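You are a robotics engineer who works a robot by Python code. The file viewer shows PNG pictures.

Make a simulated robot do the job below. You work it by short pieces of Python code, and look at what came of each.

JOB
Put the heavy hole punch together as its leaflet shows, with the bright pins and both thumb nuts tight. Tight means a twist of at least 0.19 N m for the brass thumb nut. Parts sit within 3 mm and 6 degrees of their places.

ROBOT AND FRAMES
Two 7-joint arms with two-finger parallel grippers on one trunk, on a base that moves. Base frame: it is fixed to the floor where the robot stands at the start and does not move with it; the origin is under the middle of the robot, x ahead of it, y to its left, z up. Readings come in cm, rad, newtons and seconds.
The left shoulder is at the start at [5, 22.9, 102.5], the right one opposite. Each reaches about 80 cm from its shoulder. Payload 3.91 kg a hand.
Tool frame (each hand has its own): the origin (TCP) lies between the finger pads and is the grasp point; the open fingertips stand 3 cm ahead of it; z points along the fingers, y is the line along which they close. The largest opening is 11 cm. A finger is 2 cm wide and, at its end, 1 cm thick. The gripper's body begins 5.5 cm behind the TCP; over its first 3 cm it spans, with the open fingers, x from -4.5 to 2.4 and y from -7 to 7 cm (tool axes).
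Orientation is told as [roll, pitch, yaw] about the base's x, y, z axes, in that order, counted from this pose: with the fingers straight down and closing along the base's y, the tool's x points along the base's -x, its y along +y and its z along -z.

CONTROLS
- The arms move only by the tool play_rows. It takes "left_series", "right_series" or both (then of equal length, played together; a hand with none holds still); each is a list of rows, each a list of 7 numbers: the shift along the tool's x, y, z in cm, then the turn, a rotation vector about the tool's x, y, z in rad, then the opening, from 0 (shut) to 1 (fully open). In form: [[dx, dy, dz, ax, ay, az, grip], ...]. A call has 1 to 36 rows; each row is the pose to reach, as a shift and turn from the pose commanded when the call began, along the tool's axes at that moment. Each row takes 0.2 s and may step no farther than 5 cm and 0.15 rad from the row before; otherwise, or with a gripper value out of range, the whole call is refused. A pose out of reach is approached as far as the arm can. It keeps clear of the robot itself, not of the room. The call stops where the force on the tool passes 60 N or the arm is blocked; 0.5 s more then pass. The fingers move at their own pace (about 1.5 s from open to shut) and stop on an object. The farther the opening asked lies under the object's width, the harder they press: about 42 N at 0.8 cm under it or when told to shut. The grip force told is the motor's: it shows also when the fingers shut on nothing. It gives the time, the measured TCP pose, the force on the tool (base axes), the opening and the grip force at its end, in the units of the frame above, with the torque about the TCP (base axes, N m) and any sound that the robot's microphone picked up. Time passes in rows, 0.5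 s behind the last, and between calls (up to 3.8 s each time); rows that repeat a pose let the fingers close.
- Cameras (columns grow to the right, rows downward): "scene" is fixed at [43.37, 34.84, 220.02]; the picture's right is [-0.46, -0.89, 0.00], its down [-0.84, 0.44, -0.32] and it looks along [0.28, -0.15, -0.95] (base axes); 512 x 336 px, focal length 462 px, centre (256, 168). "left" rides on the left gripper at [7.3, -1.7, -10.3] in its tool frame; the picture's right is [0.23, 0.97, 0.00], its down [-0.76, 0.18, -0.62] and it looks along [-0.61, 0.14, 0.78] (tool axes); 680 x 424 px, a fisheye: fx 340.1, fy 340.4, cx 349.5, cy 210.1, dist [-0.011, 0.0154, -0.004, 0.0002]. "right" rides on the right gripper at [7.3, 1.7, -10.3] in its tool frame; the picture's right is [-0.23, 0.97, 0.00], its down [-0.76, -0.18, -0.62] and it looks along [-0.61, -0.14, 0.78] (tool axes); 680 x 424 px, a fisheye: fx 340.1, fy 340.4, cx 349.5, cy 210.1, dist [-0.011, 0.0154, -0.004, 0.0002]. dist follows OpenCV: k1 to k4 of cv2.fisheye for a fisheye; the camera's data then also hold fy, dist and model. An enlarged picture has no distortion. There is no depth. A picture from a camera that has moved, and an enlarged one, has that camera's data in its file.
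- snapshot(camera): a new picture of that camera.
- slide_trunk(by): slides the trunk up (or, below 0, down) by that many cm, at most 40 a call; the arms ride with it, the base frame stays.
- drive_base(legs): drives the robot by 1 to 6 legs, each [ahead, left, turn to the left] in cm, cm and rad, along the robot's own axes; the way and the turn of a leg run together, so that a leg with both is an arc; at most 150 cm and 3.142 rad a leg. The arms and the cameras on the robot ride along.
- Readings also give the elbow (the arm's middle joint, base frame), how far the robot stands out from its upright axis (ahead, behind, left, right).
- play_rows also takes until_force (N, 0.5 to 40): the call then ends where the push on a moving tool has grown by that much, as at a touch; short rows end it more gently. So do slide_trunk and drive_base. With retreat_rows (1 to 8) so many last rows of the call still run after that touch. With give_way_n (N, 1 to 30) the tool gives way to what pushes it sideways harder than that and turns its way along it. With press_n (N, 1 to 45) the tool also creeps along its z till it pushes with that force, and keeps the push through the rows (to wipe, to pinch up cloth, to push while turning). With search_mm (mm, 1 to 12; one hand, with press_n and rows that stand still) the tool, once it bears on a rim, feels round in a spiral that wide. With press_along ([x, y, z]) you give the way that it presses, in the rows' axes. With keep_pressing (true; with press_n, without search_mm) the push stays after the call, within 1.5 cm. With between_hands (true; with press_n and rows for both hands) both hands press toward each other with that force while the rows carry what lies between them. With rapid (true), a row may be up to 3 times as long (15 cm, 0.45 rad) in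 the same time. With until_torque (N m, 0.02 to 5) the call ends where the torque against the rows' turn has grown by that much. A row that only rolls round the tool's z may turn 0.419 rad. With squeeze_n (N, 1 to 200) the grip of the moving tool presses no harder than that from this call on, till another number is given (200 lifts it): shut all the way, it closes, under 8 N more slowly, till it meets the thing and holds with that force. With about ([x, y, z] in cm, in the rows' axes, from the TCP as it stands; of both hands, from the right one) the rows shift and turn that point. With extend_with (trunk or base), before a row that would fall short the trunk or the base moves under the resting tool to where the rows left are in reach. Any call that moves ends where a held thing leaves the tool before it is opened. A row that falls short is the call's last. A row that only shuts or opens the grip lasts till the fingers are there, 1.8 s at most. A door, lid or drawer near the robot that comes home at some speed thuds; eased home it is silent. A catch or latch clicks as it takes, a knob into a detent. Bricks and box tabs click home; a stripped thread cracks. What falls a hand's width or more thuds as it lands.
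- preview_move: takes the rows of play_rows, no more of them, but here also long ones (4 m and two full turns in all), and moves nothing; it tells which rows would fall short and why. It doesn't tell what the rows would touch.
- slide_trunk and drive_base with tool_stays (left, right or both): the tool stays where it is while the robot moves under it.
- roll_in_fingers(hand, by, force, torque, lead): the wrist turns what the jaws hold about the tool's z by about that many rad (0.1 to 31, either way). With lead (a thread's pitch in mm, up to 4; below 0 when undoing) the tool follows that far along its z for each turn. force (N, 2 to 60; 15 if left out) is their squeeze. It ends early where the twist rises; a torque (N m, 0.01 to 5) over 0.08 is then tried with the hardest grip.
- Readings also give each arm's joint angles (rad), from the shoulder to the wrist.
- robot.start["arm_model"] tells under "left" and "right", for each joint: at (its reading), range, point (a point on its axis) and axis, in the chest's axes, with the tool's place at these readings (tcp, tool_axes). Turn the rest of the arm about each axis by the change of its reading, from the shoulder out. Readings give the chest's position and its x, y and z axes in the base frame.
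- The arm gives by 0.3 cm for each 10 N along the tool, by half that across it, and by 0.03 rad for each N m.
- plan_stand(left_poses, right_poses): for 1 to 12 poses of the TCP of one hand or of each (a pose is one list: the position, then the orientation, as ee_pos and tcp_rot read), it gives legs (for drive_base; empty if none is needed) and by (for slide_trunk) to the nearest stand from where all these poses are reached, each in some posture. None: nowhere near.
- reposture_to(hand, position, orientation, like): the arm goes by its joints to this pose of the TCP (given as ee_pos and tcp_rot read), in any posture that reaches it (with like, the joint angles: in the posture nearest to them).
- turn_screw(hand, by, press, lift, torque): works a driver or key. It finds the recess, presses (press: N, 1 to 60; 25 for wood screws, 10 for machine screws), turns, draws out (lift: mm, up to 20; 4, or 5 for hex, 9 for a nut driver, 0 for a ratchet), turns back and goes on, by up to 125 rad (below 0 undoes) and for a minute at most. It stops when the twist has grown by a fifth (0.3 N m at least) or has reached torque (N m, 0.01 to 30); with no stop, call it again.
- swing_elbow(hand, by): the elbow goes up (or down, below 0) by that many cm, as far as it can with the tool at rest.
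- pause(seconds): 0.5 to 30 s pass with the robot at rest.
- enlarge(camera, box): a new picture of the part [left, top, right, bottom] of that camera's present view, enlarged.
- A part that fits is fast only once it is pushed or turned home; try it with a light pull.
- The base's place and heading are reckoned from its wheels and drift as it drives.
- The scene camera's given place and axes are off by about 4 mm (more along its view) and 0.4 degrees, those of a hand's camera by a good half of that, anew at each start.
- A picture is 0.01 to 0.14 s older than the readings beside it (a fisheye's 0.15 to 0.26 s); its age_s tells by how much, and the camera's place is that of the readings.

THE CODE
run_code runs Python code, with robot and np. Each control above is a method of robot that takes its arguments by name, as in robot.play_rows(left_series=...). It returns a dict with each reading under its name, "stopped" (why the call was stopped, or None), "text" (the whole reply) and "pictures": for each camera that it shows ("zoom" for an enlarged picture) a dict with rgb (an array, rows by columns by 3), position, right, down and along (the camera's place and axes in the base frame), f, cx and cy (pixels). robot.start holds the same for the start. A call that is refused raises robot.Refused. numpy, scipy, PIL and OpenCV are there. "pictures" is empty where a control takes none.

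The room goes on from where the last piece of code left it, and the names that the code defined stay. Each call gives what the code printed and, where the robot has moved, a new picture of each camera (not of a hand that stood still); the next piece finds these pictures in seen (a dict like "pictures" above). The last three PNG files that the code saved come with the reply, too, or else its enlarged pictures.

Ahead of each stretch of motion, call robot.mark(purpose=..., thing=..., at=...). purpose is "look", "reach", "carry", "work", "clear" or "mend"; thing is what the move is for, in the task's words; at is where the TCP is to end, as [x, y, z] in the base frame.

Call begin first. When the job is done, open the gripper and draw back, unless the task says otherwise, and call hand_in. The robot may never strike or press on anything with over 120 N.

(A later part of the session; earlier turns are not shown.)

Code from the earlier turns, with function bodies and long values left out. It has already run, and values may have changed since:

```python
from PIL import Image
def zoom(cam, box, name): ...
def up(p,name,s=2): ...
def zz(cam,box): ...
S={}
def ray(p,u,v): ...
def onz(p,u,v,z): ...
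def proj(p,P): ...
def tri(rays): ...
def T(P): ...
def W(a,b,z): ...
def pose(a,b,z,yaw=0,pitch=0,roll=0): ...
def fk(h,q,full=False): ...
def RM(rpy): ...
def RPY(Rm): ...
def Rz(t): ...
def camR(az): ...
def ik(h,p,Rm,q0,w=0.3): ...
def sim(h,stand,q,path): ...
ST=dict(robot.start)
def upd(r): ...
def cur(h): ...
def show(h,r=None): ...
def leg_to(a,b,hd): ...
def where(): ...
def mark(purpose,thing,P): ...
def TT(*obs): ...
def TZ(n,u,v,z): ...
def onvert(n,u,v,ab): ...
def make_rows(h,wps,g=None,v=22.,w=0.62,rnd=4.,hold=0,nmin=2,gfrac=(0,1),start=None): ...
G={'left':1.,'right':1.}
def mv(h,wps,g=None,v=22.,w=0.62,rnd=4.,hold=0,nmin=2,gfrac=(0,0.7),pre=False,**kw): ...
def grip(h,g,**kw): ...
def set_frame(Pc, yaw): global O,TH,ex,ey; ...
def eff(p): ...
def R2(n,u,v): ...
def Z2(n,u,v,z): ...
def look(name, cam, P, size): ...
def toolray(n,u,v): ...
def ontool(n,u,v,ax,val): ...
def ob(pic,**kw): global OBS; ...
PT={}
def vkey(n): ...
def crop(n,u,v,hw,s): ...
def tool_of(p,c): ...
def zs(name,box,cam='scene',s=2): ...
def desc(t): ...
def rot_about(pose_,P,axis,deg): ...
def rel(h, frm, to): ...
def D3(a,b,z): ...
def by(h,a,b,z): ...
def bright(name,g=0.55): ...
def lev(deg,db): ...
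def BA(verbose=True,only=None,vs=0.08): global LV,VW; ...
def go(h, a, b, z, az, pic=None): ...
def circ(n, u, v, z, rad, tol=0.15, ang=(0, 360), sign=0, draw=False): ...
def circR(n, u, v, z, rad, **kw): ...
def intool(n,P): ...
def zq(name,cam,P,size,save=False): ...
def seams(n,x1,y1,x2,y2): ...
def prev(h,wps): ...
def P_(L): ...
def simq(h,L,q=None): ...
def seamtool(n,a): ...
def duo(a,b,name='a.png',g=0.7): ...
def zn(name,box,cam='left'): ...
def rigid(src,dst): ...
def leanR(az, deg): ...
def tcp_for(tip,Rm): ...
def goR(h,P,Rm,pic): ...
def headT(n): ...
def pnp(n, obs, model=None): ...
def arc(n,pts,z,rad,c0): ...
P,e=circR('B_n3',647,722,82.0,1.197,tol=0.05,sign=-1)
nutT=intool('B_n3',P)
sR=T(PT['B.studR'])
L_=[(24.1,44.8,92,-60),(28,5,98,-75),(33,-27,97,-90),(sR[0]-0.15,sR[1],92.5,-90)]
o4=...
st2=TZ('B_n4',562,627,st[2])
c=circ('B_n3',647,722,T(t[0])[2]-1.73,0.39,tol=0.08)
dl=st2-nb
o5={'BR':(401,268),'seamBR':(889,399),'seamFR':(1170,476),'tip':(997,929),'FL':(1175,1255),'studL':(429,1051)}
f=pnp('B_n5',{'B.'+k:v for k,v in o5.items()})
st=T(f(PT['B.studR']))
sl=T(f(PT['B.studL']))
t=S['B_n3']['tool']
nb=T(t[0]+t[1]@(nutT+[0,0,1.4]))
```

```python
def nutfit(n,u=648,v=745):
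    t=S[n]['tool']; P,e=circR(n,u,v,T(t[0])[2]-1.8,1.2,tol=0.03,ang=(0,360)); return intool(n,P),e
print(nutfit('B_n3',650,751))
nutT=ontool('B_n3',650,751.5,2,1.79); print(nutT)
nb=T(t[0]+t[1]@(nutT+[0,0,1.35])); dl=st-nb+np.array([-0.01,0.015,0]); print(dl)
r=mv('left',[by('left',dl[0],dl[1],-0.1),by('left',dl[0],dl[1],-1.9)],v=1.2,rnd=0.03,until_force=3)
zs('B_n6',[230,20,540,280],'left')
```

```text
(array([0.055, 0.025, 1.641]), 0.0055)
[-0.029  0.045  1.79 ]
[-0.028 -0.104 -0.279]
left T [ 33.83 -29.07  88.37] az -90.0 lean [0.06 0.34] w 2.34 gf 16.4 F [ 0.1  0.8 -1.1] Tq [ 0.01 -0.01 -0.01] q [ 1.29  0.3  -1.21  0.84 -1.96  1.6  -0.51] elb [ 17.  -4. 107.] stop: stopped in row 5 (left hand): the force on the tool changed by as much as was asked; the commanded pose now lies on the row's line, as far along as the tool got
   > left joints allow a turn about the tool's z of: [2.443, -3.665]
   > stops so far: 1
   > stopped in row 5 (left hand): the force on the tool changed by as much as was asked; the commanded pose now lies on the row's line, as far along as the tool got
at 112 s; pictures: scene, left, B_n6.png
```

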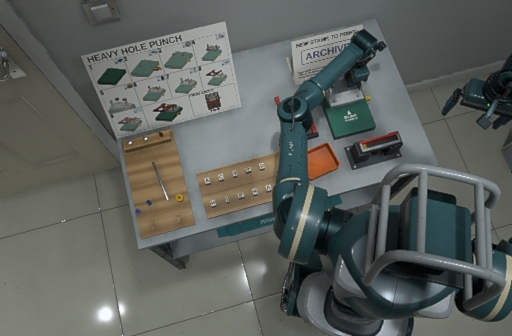

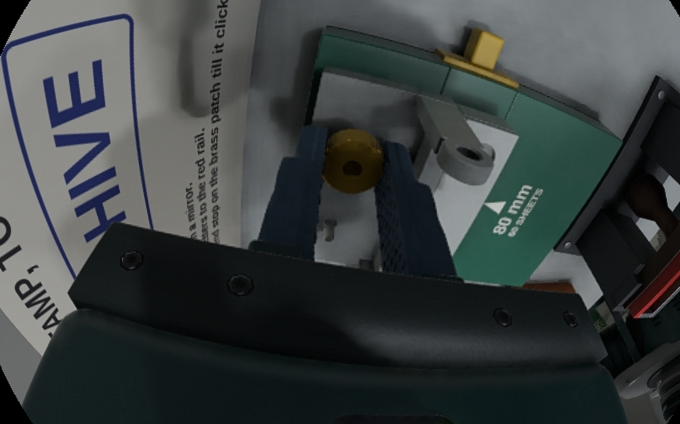

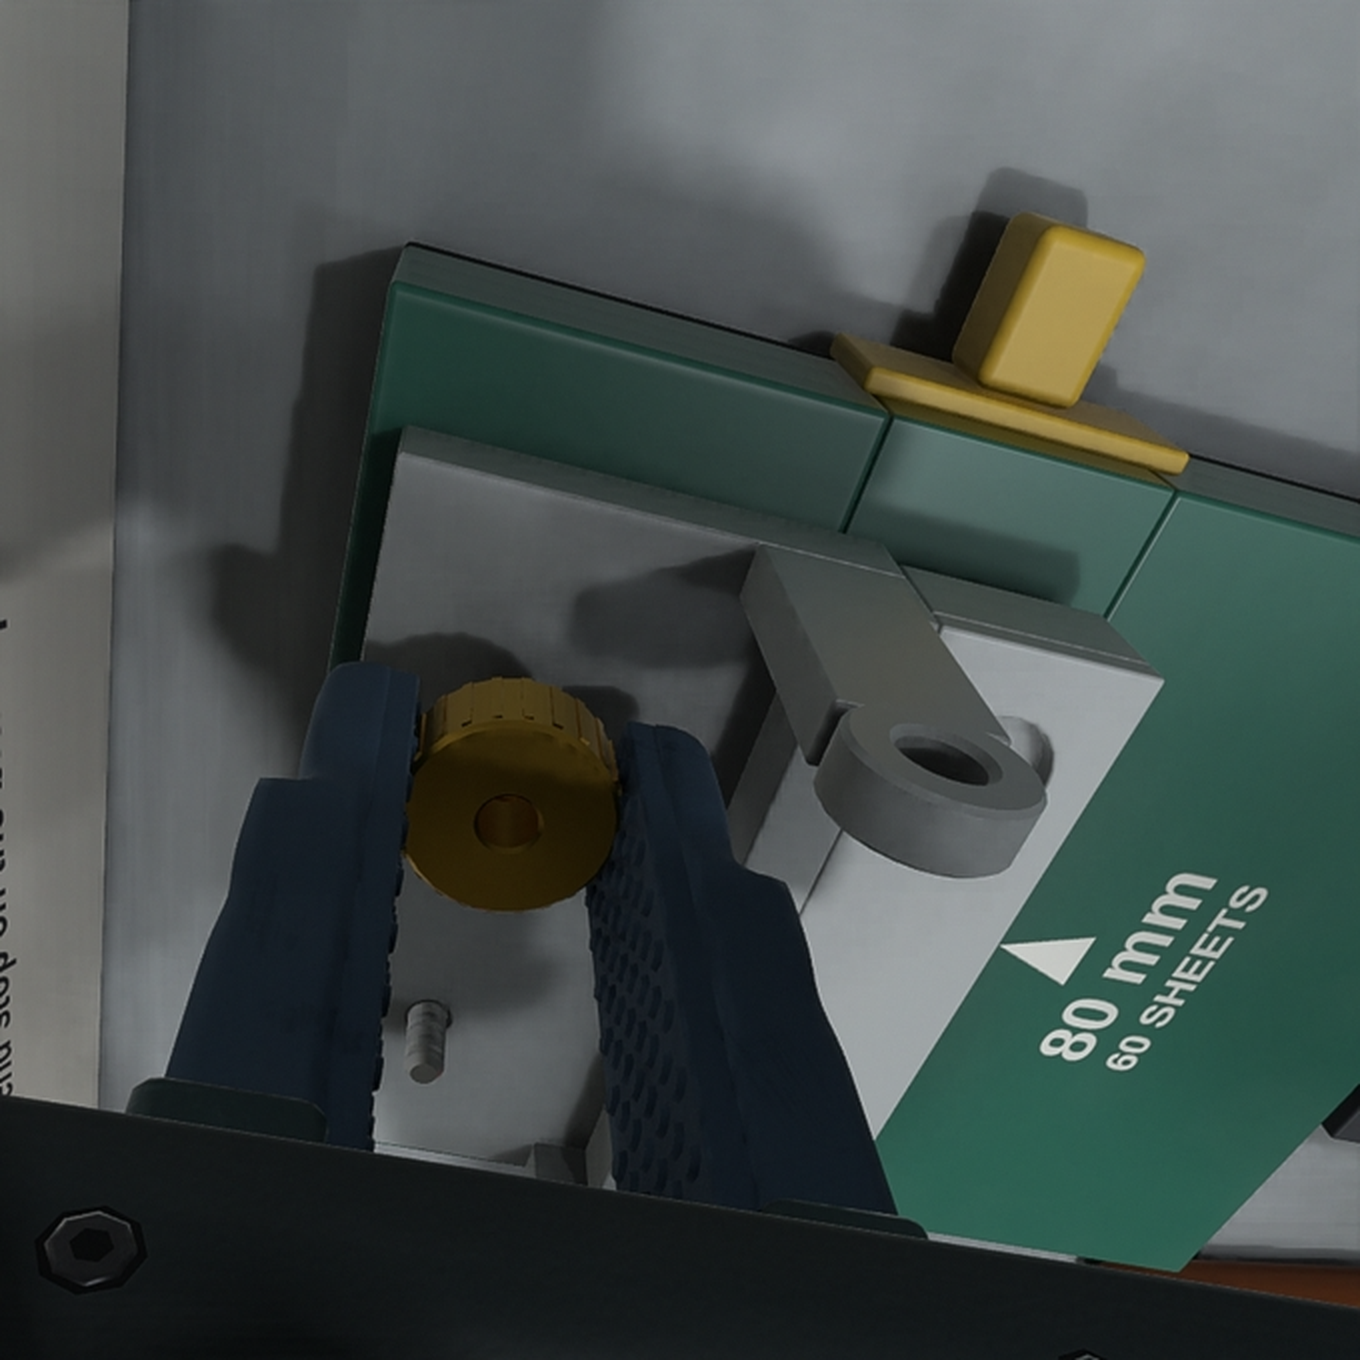

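```python
where()
import inspect
zs('B_n7',[295,75,415,195],'left')
zq('B_n7r','right',W(33.88,-28.96,86),10)
print(ST.keys() if isinstance(ST,dict) else type(ST))
```

```text
base [-27.655 -10.518   0.   ] -32.84829568705175 chest [39.51, 3.97, 115.2] out [69.5, 29.5, 37.5, 42.0]
dict_keys(['stopped', 'text', 'time_s', 'left_ee_pos', 'left_tcp_rot', 'left_ft_force', 'left_wrist_torque', 'left_width', 'left_gripper_force', 'left_joint angles', 'left_elbow', 'right_ee_pos', 'right_tcp_rot', 'right_ft_force', 'right_wrist_torque', 'right_width', 'right_gripper_force', 'right_joint angles', 'right_elbow', 'trunk travel left (down, up)', 'robot x, y, heading', 'stands out', 'chest position', 'chest axes', 'pictures', 'arm_model', "left joints allow a turn about the tool's z of", 'left_mean force', 'right_mean force', 'left hand out of reach, approached as far as the arm can', 'stopped in row 4 (left hand)', 'stopped in row 17 (left hand)', 'stops so far', 'stopped in leg 1', 'stopped in row 6 (left hand)', 'stopped in row 5 (left hand)', 'stopped in row 15 (left hand)'])
at 112 s; pictures: B_n7.png
```

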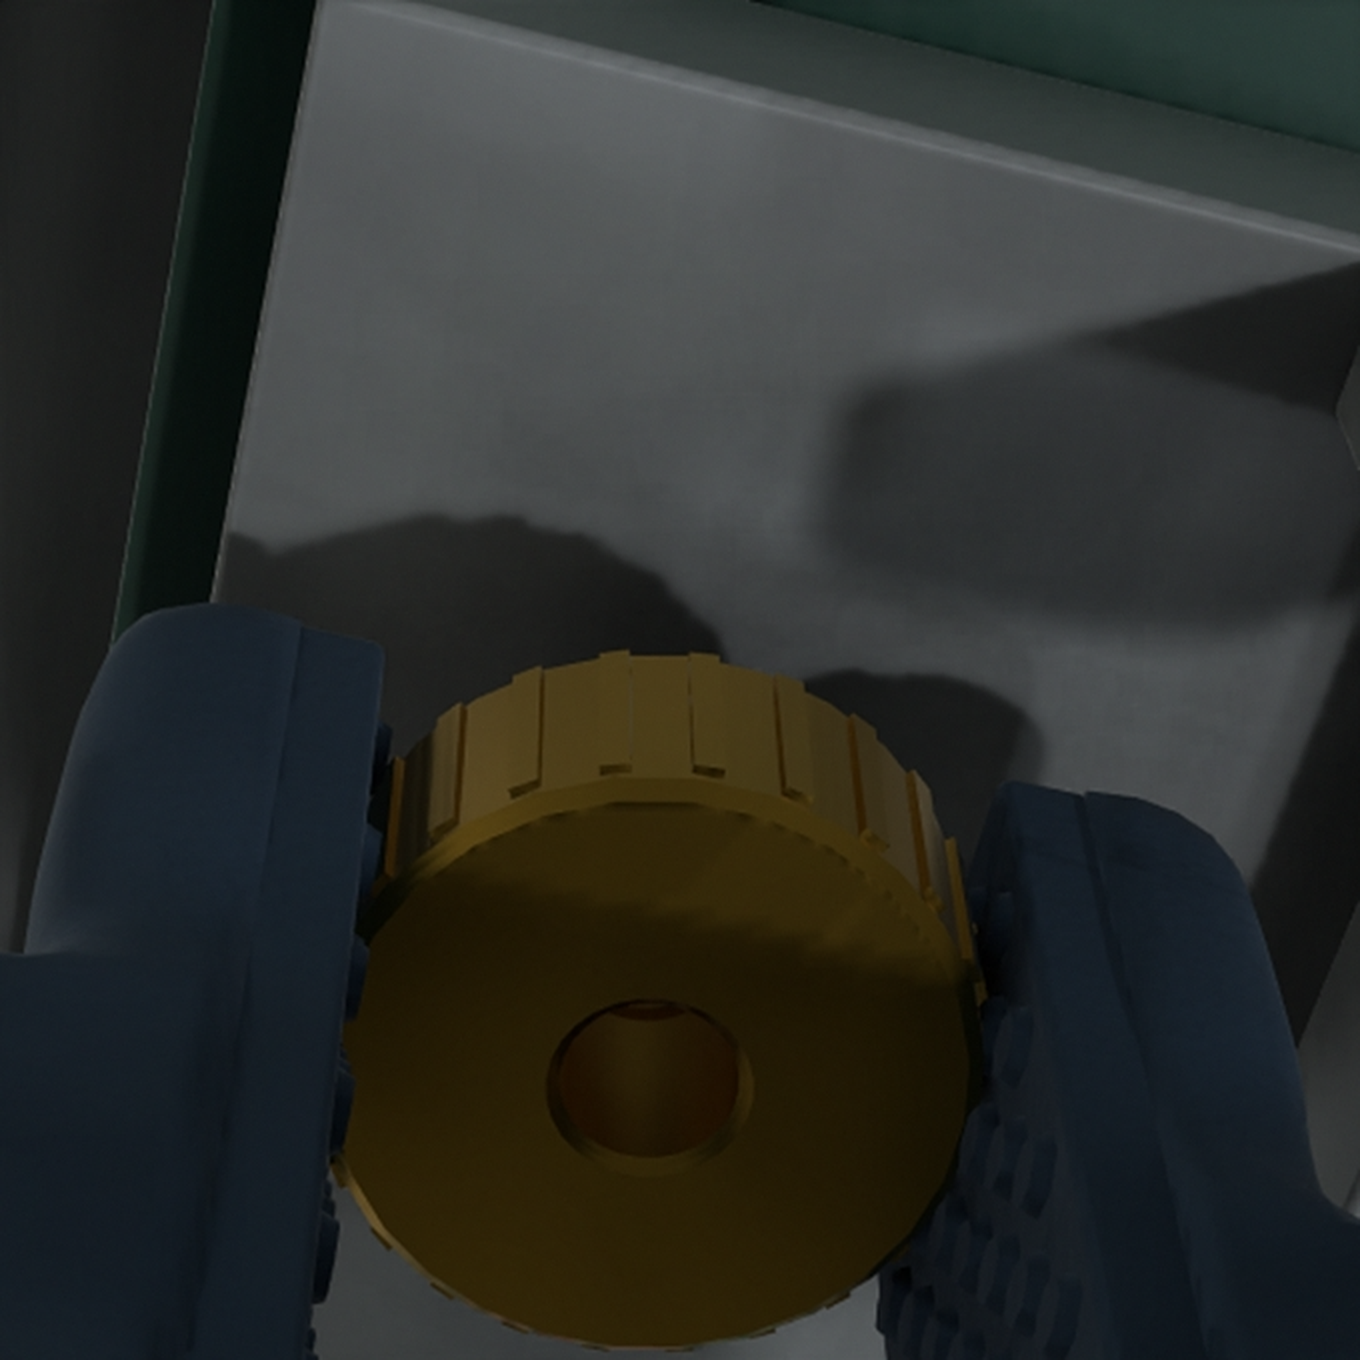

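```python
zq('B_n7r','right',W(33.88,-28.96,86),9,save=True)
show('left')
print(ST['text'])
f=pnp('B_n6',{'B.BR':(393,282),'B.seamBR':(891,416),'B.seamFR':(1177,492),'B.tip':(1000,946),'B.FL':(1182,1272),'B.studL':(424,1074)})
try:
    print(f)
    Ps=f(PT['B.studR']); print(Ps, T(Ps), intool('B_n6',Ps))
except Exception as e: print('err',e)
print(ontool('B_n7',652,1086,2,1.75))
```

```text
left T [ 33.83 -29.07  88.37] az -90.0 lean [0.06 0.34] w 2.34 gf 16.4 F [ 0.1  0.8 -1.1] Tq [ 0.01 -0.01 -0.01] q [ 1.29  0.3  -1.21  0.84 -1.96  1.6  -0.51] elb [ 17.  -4. 107.] stop: stopped in row 5 (left hand): the force on the tool changed by as much as was asked; the commanded pose now lies on the row's line, as far along as the tool got
time_s: 112.1
left_ee_pos: [95.22, -28.25, 88.37]
left_tcp_rot: [-0.001, -0.006, 1.335]
left_ft_force: [0.3, 0.7, -1.1]
left_wrist_torque: [0.01, -0.01, -0.01]
left_width: 2.34
left_gripper_force: 16.4
left_joint angles: [1.292, 0.305, -1.208, 0.845, -1.955, 1.597, -0.511]
left_elbow: [85.09, -0.2, 107.47]
right_ee_pos: [60.05, -32.3, 122.01]
right_tcp_rot: [0.002, 0.003, -0.81]
right_ft_force: [0.5, -0.8, -0.4]
right_wrist_torque: [0.0, -0.03, 0.01]
right_width: 11.03
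right_gripper_force: 0.1
right_joint angles: [2.004, 0.469, -1.299, 1.587, -1.136, 2.005, -1.873]
right_elbow: [35.06, -42.6, 127.3]
left joints allow a turn about the tool's z of: [2.443, -3.665]
trunk travel left (down, up): [-37.2, 13.1]
robot x, y, heading: [39.77, 4.15, -0.809]
stands out: [69.5, 29.5, 37.5, 42.0]
chest position: [39.51, 3.97, 115.2]
chest axes: [[0.69, -0.7238, 0.0001], [0.7238, 0.69, 0.0], [0.0, 0.0001, 1.0]]
stops so far: 1
stopped in row 5 (left hand): the force on the tool changed by as much as was asked; the commanded pose now lies on the row's line, as far along as the tool got
pnp shift [-0.042 -0.059  0.034] yaw -0.04 res 0.032
<function pnp.<locals>.<lambda> at 0x7f36422b87c0>
[ 95.239 -28.202  85.498] [ 33.835 -29.023  85.498] [-0.006  0.024  3.007]
[0.01  0.043 1.75 ]
at 112 s; pictures: B_n7r.png
```

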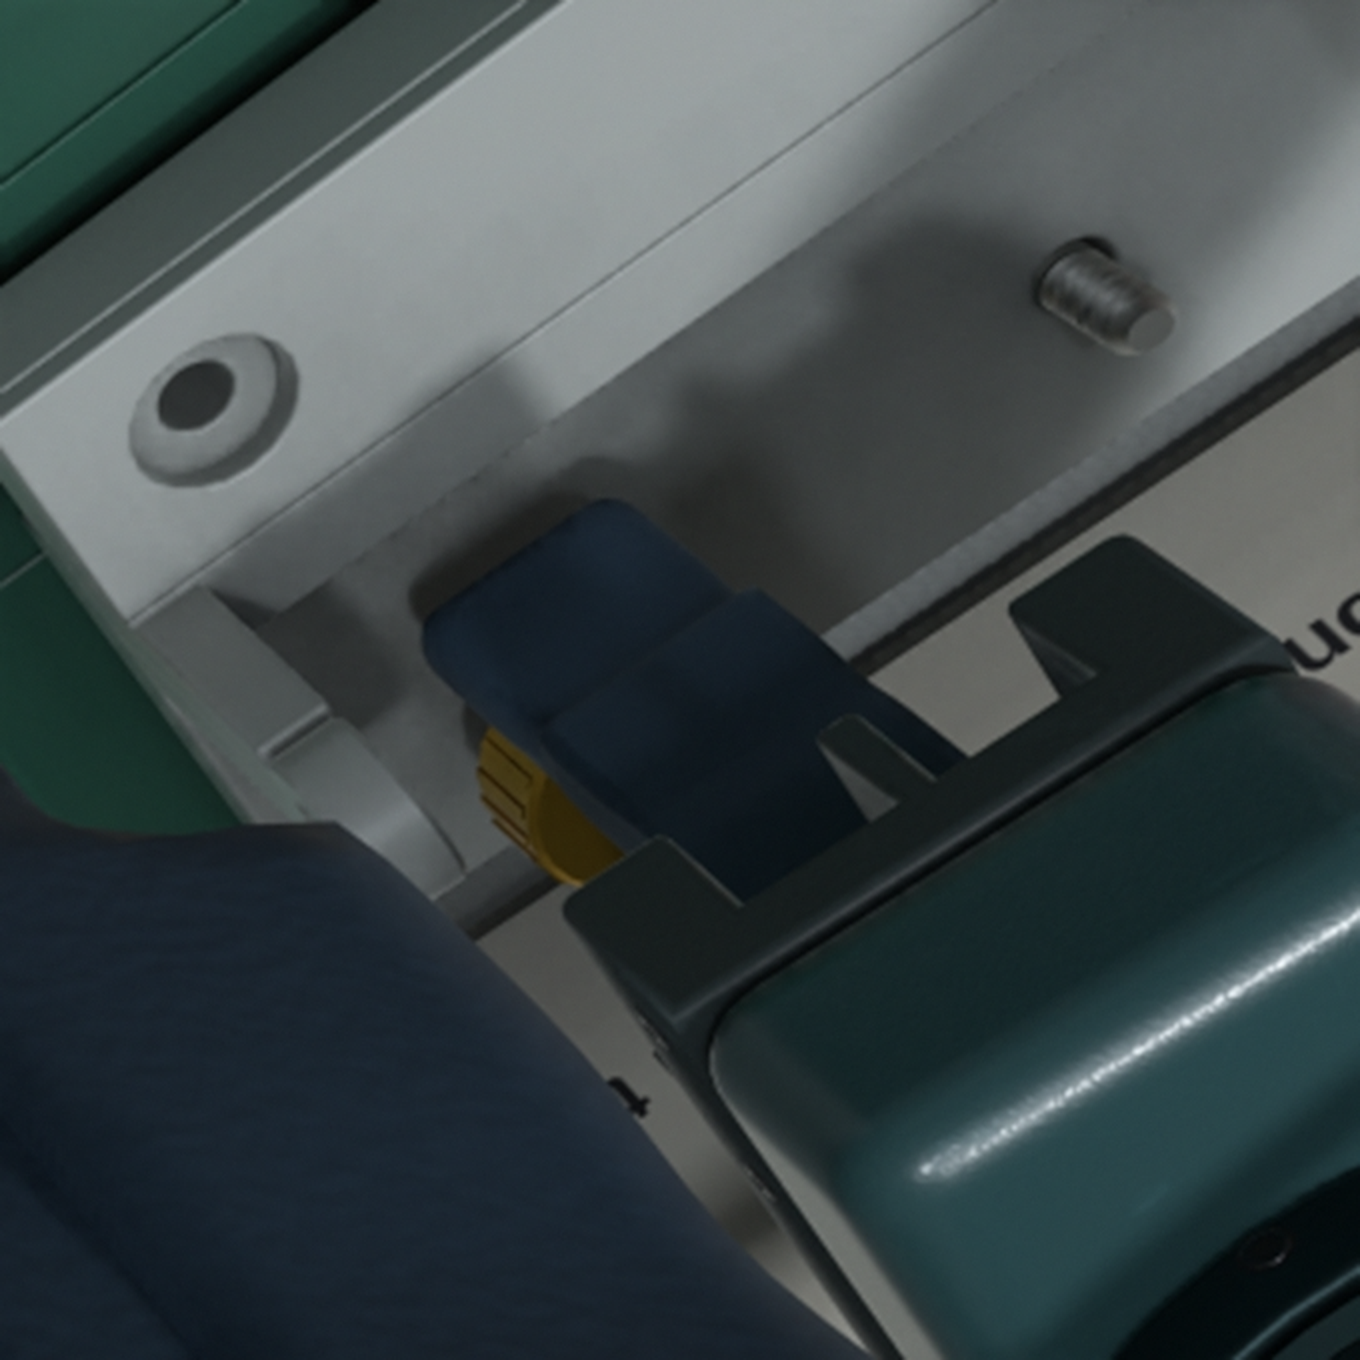

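```python
print(G)
mark('work','right thumb nut',W(33.85,-29.05,88.3))
rows=[[0,0,0,0,0,a,G['left']] for a in np.linspace(0,1.83,8)[1:]]
r=robot.play_rows(left_series=rows,press_n=4,until_torque=0.12); upd(r); show('left',r)
print(r['text'])
zs('B_n8',[295,75,415,195],'left')
zq('B_n8r','right',W(33.88,-28.96,86),7,save=True)
```

```text
{'left': 0.0, 'right': 1.0}
left T [ 33.81 -28.93  87.64] az 164.7 lean [ 0.29 -0.02] w 2.35 gf 16.0 F [ 3.1 -1.8 -0.3] Tq [0.04 0.02 0.02] q [ 1.33  0.32 -1.35  0.84 -1.84  1.52 -2.33] elb [ 18.  -4. 108.] stop: None
   > left joints allow a turn about the tool's z of: [0.698, -5.411]
   > stops so far: 1
time_s: 114.1
left_ee_pos: [95.24, -28.11, 87.64]
left_tcp_rot: [0.001, -0.005, -0.502]
left_ft_force: [2.6, -2.5, -0.3]
left_wrist_torque: [0.04, 0.01, 0.02]
left_width: 2.35
left_gripper_force: 16.0
left_joint angles: [1.332, 0.323, -1.351, 0.845, -1.838, 1.522, -2.33]
left_elbow: [85.41, 0.24, 108.4]
right_ee_pos: [60.08, -32.32, 122.0]
right_tcp_rot: [0.0, 0.003, -0.81]
right_ft_force: [-0.6, 0.3, 1.1]
right_wrist_torque: [0.02, -0.03, -0.03]
right_width: 11.03
right_gripper_force: 0.0
right_joint angles: [2.004, 0.469, -1.299, 1.587, -1.136, 2.005, -1.873]
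right_elbow: [35.06, -42.6, 127.3]
left joints allow a turn about the tool's z of: [0.698, -5.411]
trunk travel left (down, up): [-37.2, 13.1]
robot x, y, heading: [39.78, 4.15, -0.809]
stands out: [66.3, 29.5, 37.7, 42.0]
chest position: [39.54, 3.95, 115.21]
chest axes: [[0.69, -0.7238, -0.0003], [0.7238, 0.69, -0.0001], [0.0003, -0.0001, 1.0]]
stops so far: 1
at 114 s; pictures: scene, left, B_n8.png, B_n8r.png
```

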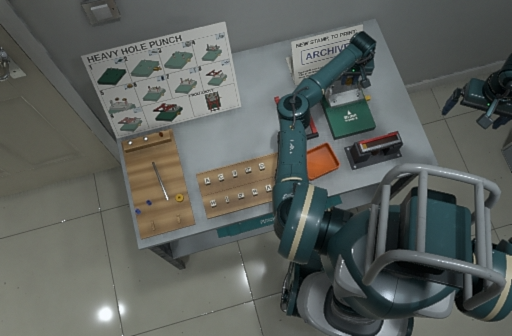

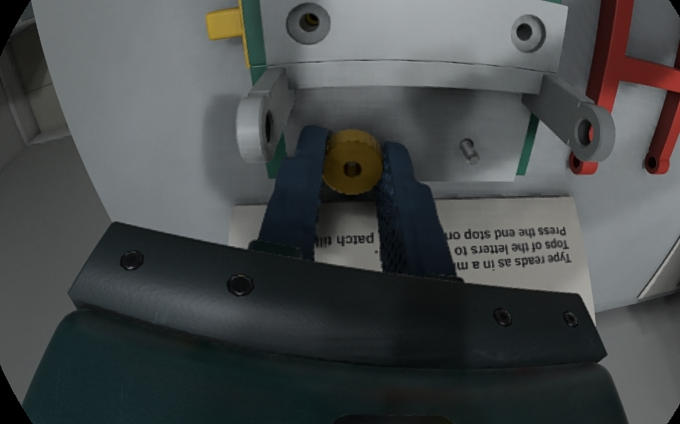

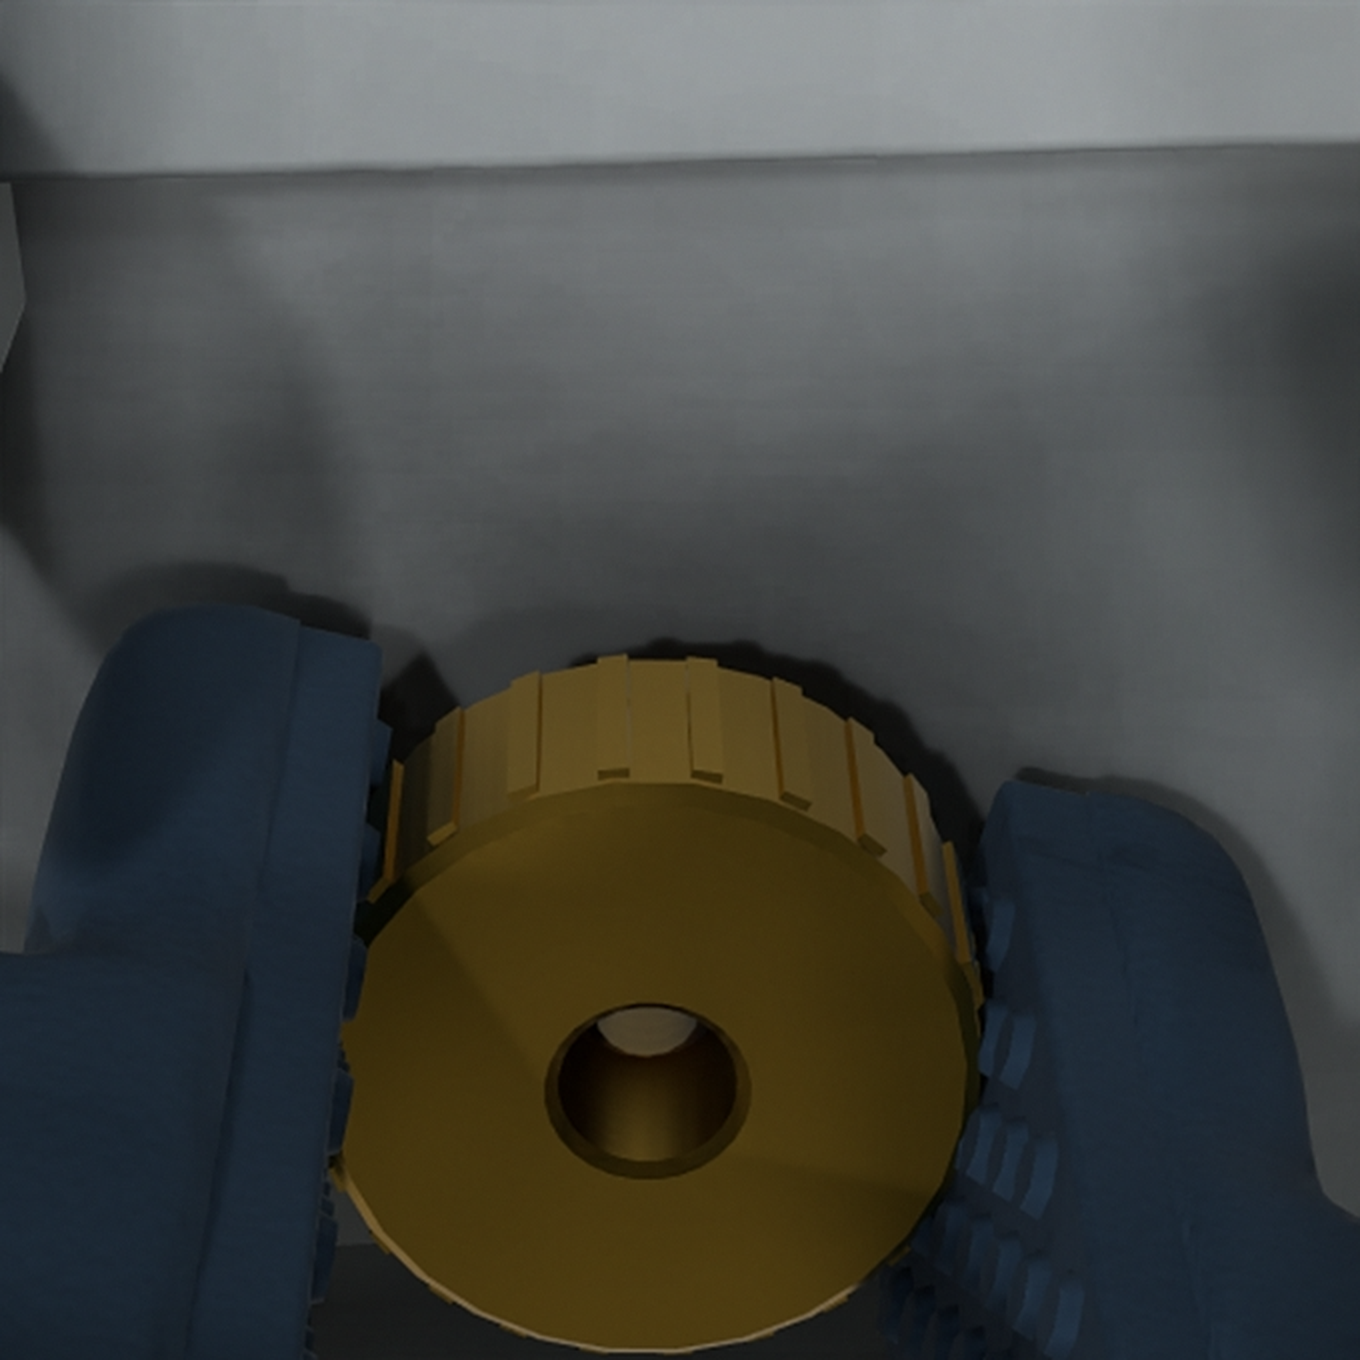

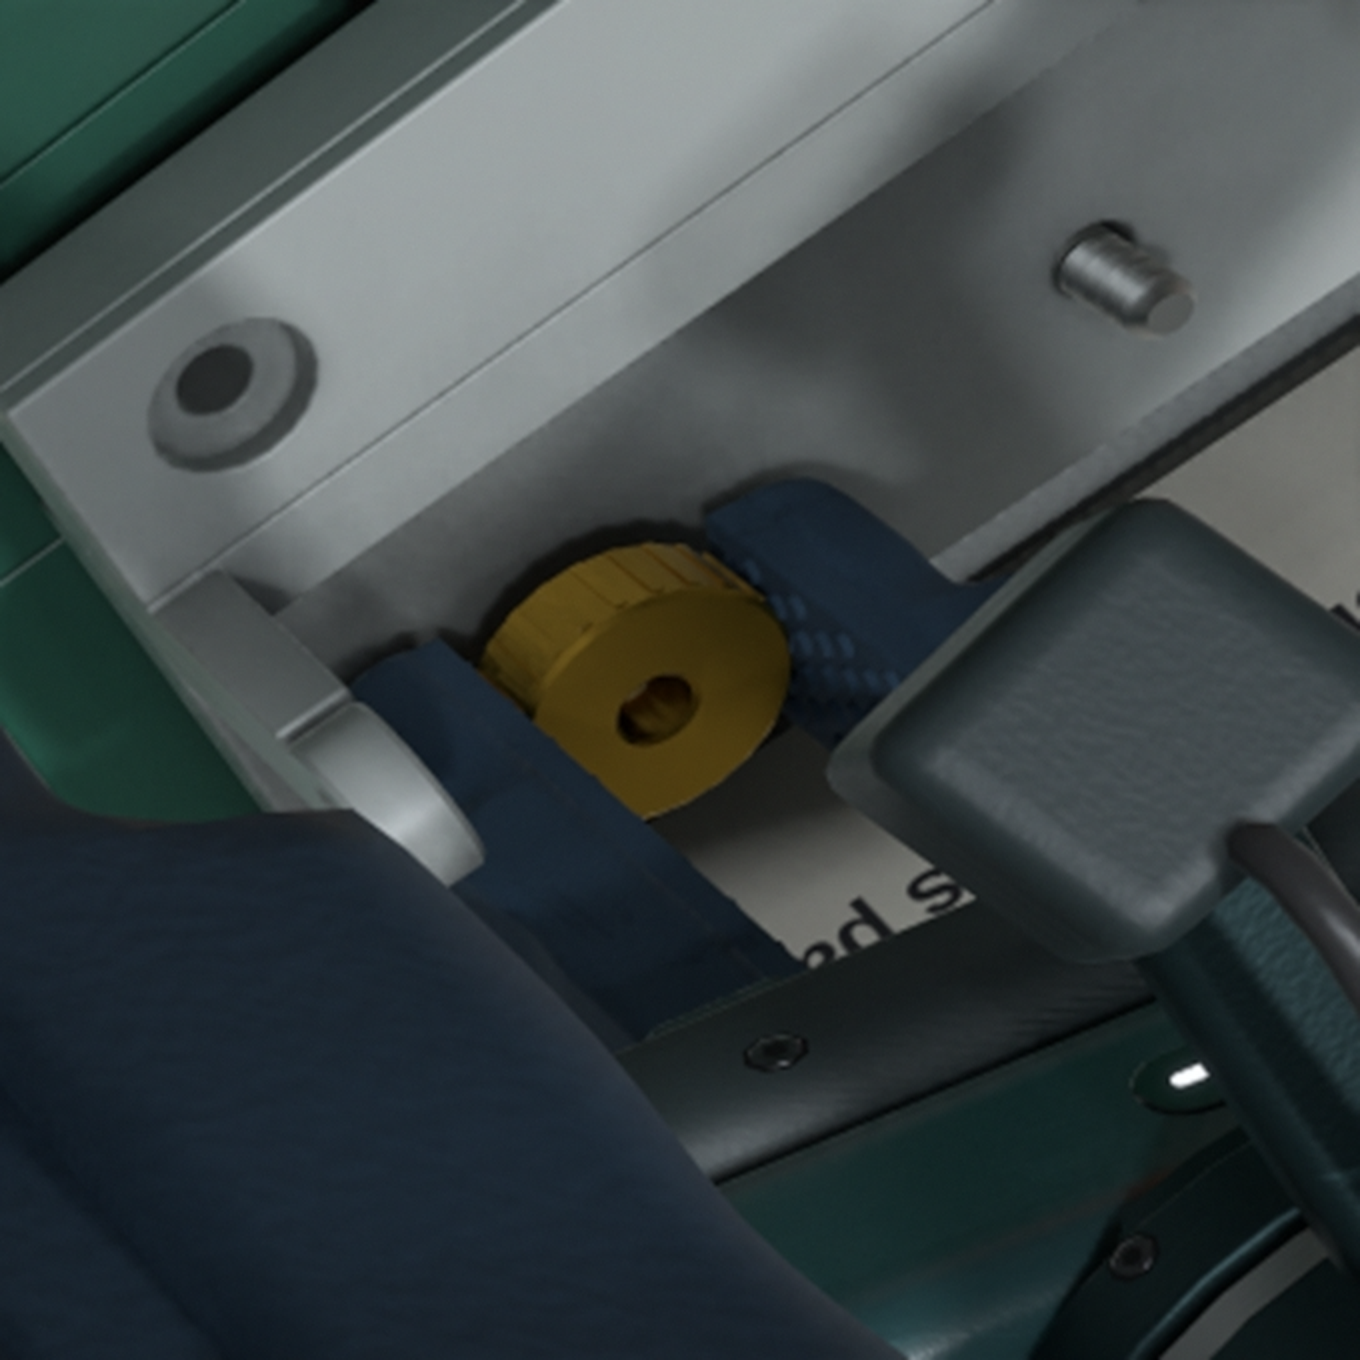

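```python
mark('work','right thumb nut',W(33.85,-29.0,87.9))
p,Rm=cur('left')
tgt=W(33.85,-29.01,87.9)
d=Rm.T@(tgt-p); print(d)
g=3.35/11
rows=[[0,0,0,0,0,0,g]]+[[*(d*s),0,0,-1.87*s,g] for s in np.linspace(0,1,6)[1:]]
r=robot.play_rows(left_series=rows); G['left']=g; upd(r); show('left',r)
zs('B_n9',[295,75,415,195],'left')
```

```text
[-0.056 -0.065 -0.26 ]
left T [ 33.72 -29.09  87.93] az -87.6 lean [-0.05 -0.06] w 3.31 gf 0.0 F [-0.7  0.9 -0.9] Tq [-0.01 -0.   -0.01] q [ 1.3   0.31 -1.26  0.84 -1.9   1.56 -0.47] elb [ 17.  -4. 108.] stop: None
   > left joints allow a turn about the tool's z of: [2.443, -3.491]
   > stops so far: 1
at 116 s; pictures: scene, left, B_n9.png
```

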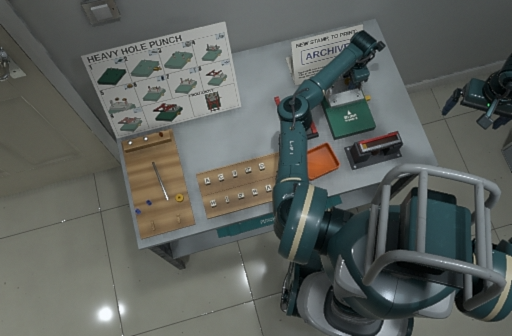

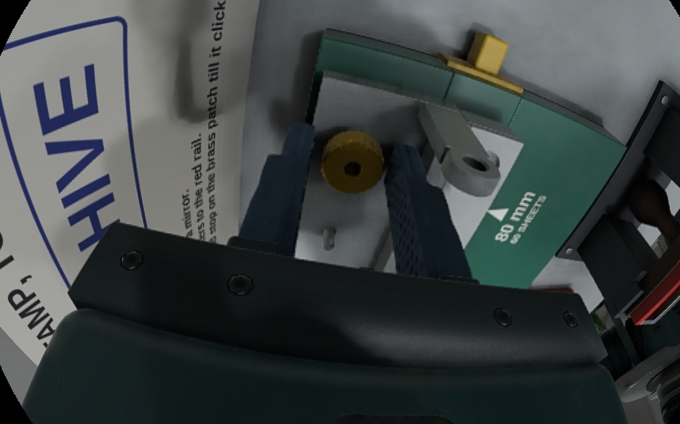

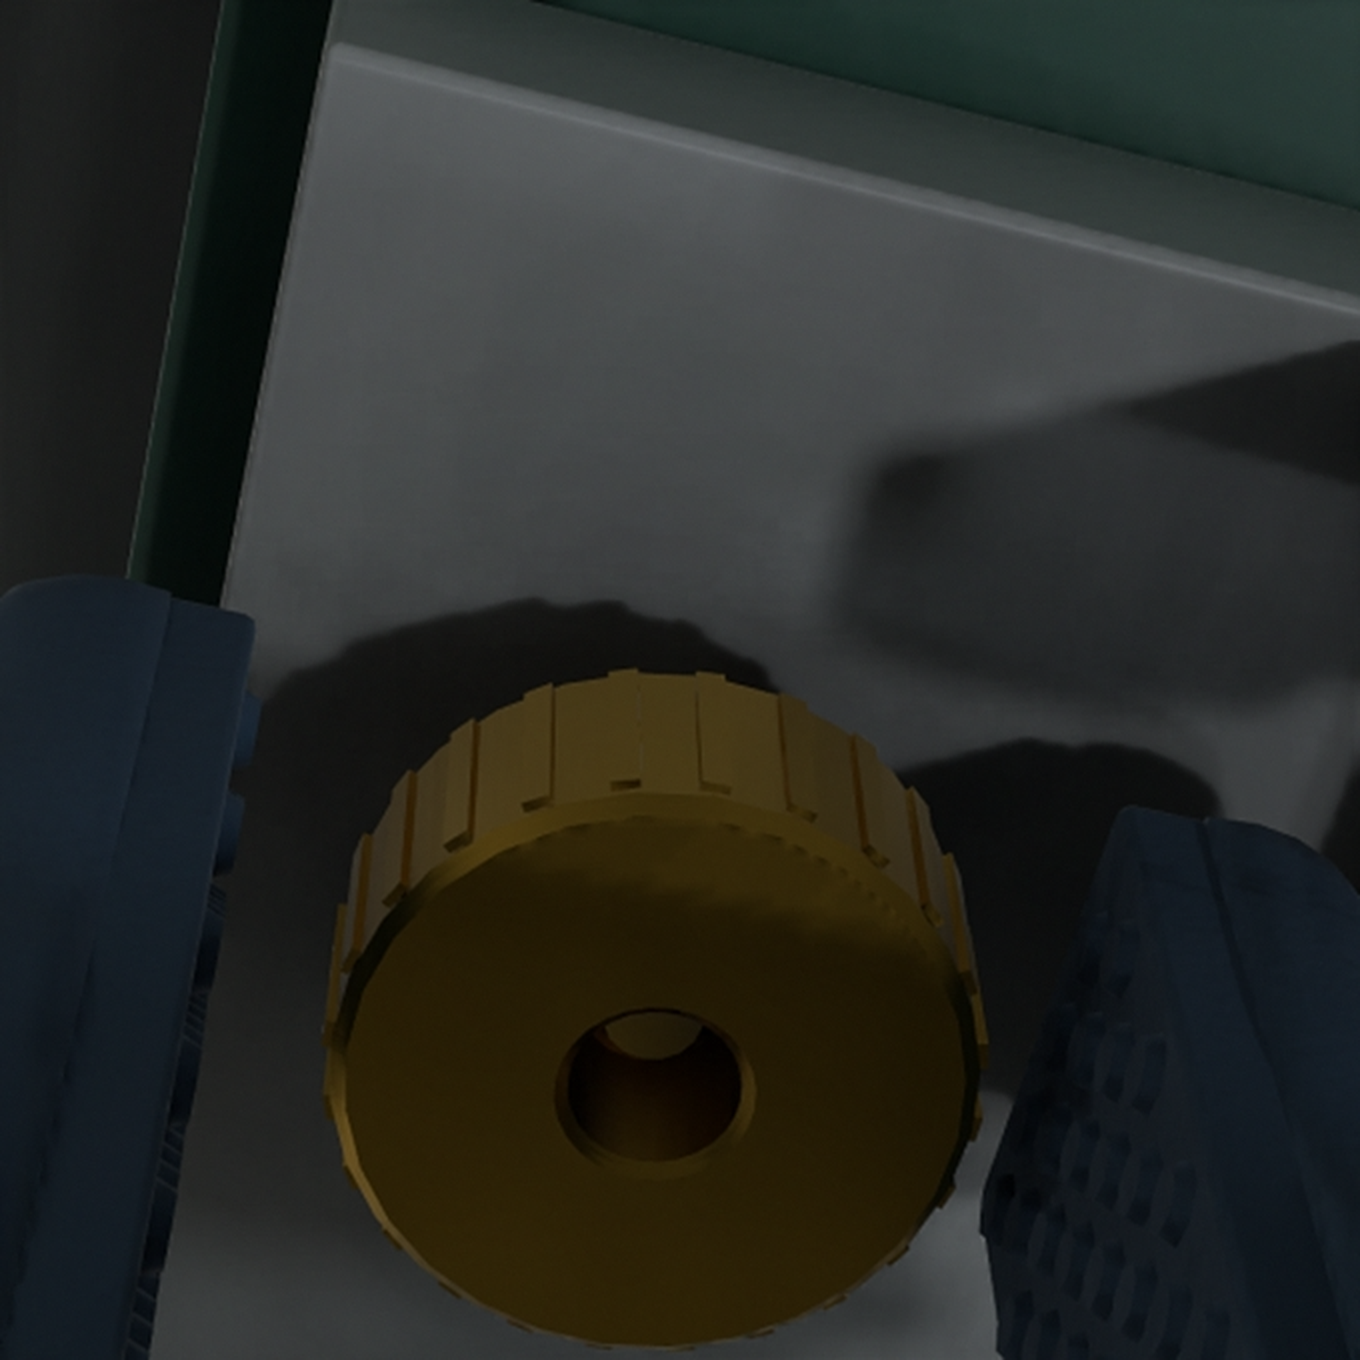

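```python
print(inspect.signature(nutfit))
for z in (1.9,2.0,2.1): print(ontool('B_n9',655,1092,2,z))
try:
    print(nutfit('B_n9',655,1092))
except Exception as e: print(e)
# size-based depth
for n,(l,r_) in {'B_n8':((559,1085),(737,1085)),'B_n9':((568,1088),(742,1088))}.items():
    for z in (1.75,2.05):
        print(n,z,np.linalg.norm(ontool(n,*l,2,z)-ontool(n,*r_,2,z)))
```

```text
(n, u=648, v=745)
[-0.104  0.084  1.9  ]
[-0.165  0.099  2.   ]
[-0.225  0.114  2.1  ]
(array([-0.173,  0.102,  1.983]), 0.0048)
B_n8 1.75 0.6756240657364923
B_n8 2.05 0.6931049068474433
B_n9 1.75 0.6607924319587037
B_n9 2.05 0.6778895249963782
at 116 s; pictures: none, as the robot has not moved
```

```python
g=2.95/11
r=robot.play_rows(left_series=[[-0.17,0.07,0,0,0,0,g]]); G['left']=g; upd(r); show('left',r)
t0=r['time_s']
r=robot.roll_in_fingers(hand='left',by=3.1,force=15,lead=1.0); upd(r); show('left',r)
print(r['text']); G['left']=r['left_width']/11
zs('B_n10',[295,75,415,195],'left')
print(nutfit('B_n10',655,1092))
```

```text
left T [ 33.64 -28.91  87.86] az -87.6 lean [ 0.06 -0.05] w 2.95 gf 0.0 F [ 0.9  0.  -0.5] Tq [0.01 0.01 0.03] q [ 1.3   0.32 -1.26  0.85 -1.9   1.56 -0.46] elb [ 18.  -3. 108.] stop: None
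   > left joints allow a turn about the tool's z of: [2.443, -3.491]
   > stops so far: 1
left T [ 34.32 -29.08  87.99] az 153.7 lean [ 0.56 -0.15] w 5.72 gf 0.1 F [-0.3 -1.1  0.5] Tq [ 0.   -0.01 -0.02] q [ 1.38  0.32 -1.44  0.81 -1.76  1.48 -2.53] elb [ 18.  -4. 109.] stop: None
   > stops so far: 1
   > fingers rolled: 3.107
   > strokes: 3
time_s: 132.4
left_ee_pos: [95.7, -28.37, 87.99]
left_tcp_rot: [0.002, -0.01, -0.694]
left_ft_force: [-0.6, -1.0, 0.5]
left_mean force: [-0.05, -0.73, 0.2]
left_wrist_torque: [0.0, -0.01, -0.02]
left_width: 5.72
left_gripper_force: 0.1
left_joint angles: [1.375, 0.316, -1.44, 0.813, -1.761, 1.485, -2.534]
left_elbow: [85.54, 0.17, 109.4]
right_ee_pos: [60.06, -32.3, 122.01]
right_tcp_rot: [0.002, 0.003, -0.81]
right_ft_force: [-0.1, 0.2, -0.2]
right_mean force: [-0.15, -0.23, -0.13]
right_wrist_torque: [0.01, 0.0, 0.02]
right_width: 11.03
right_gripper_force: 0.2
right_joint angles: [2.004, 0.469, -1.299, 1.587, -1.136, 2.005, -1.873]
right_elbow: [35.06, -42.6, 127.3]
trunk travel left (down, up): [-37.2, 13.1]
robot x, y, heading: [39.78, 4.15, -0.809]
stands out: [66.6, 29.5, 37.1, 42.0]
chest position: [39.52, 3.96, 115.21]
chest axes: [[0.69, -0.7238, 0.0], [0.7238, 0.69, 0.0], [0.0, 0.0, 1.0]]
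stops so far: 1
fingers rolled: 3.107
strokes: 3
(array([0.004, 0.069, 1.679]), 0.0281)
at 132 s; pictures: scene, left, B_n10.png
```

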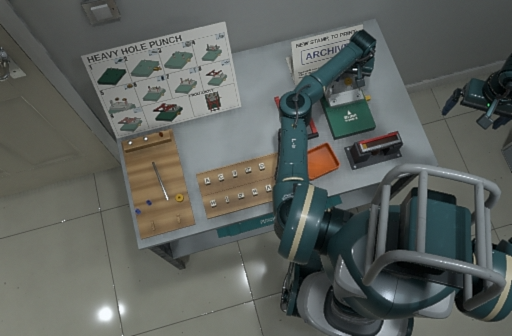

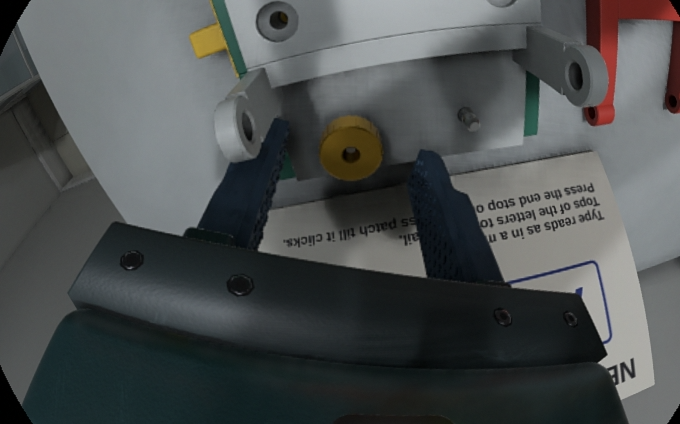

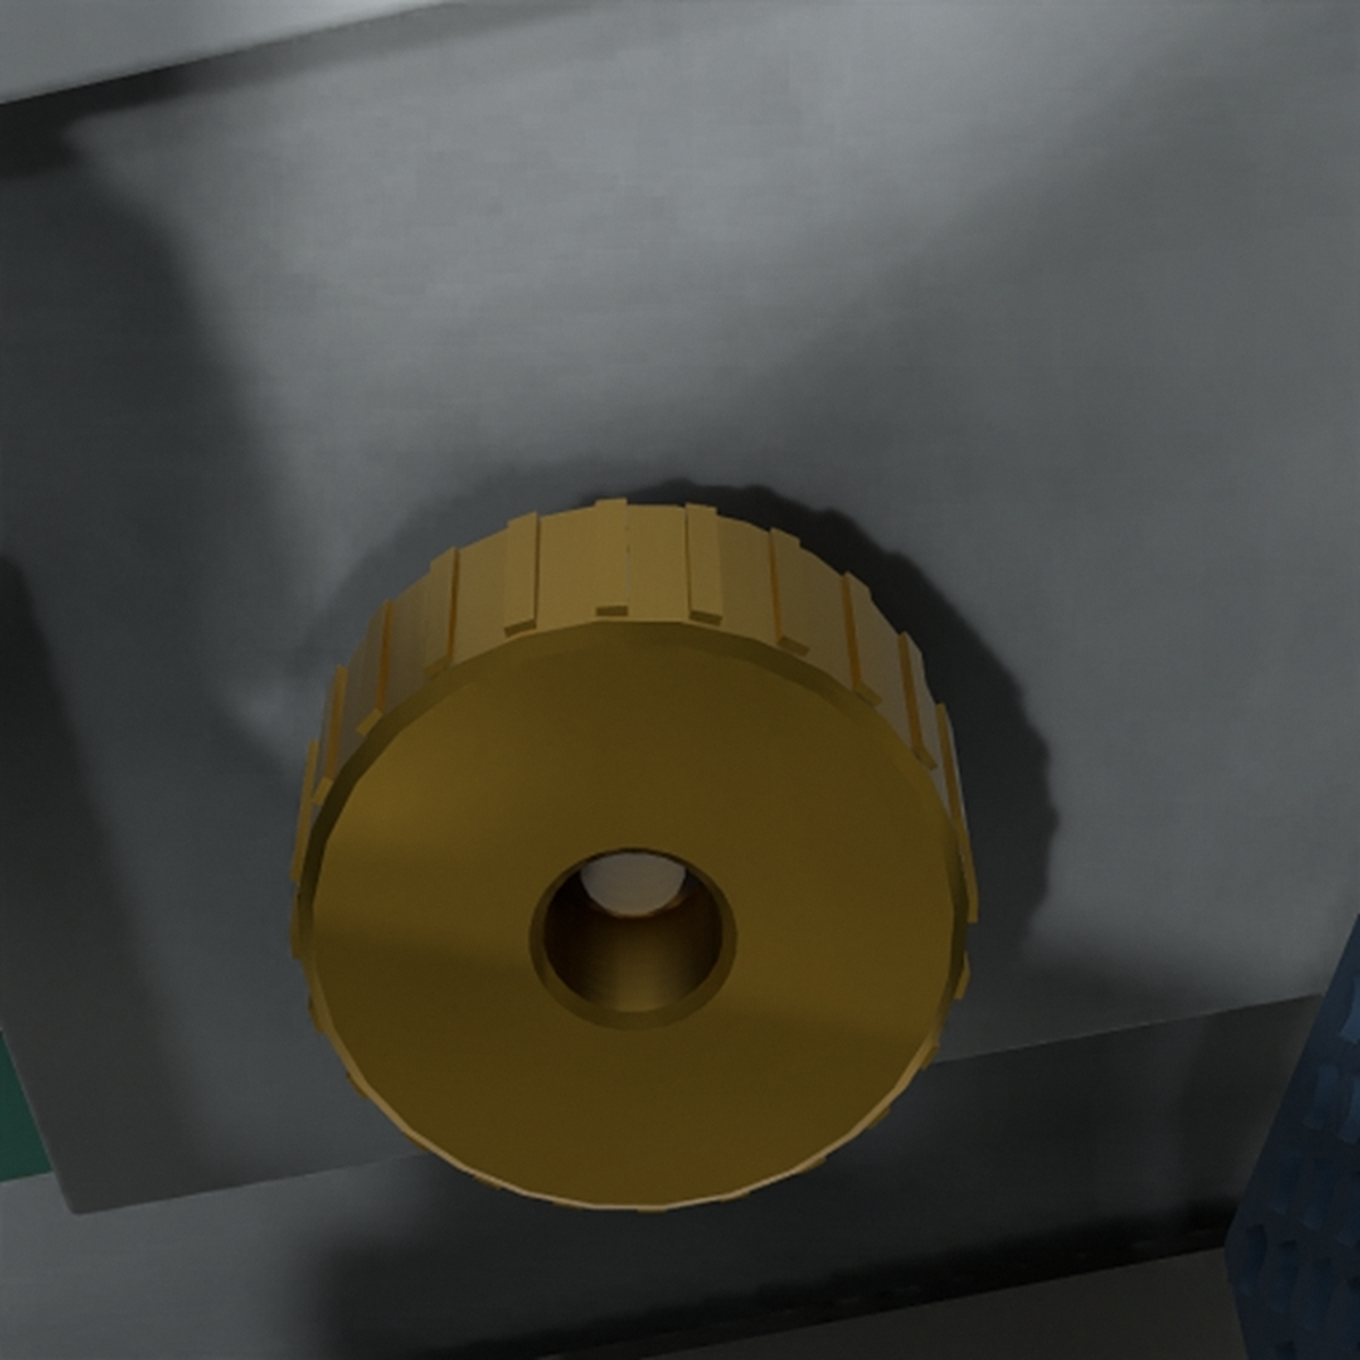

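```python
zq('B_n10r','right',W(33.88,-28.96,86),7,save=True)
zs('B_n10w',[190,0,620,270],'left')
print(nutfit('B_n10',633,938))
```

```text
(array([ 0.526, -0.146,  1.868]), 0.0063)
at 132 s; pictures: B_n10r.png, B_n10w.png
```

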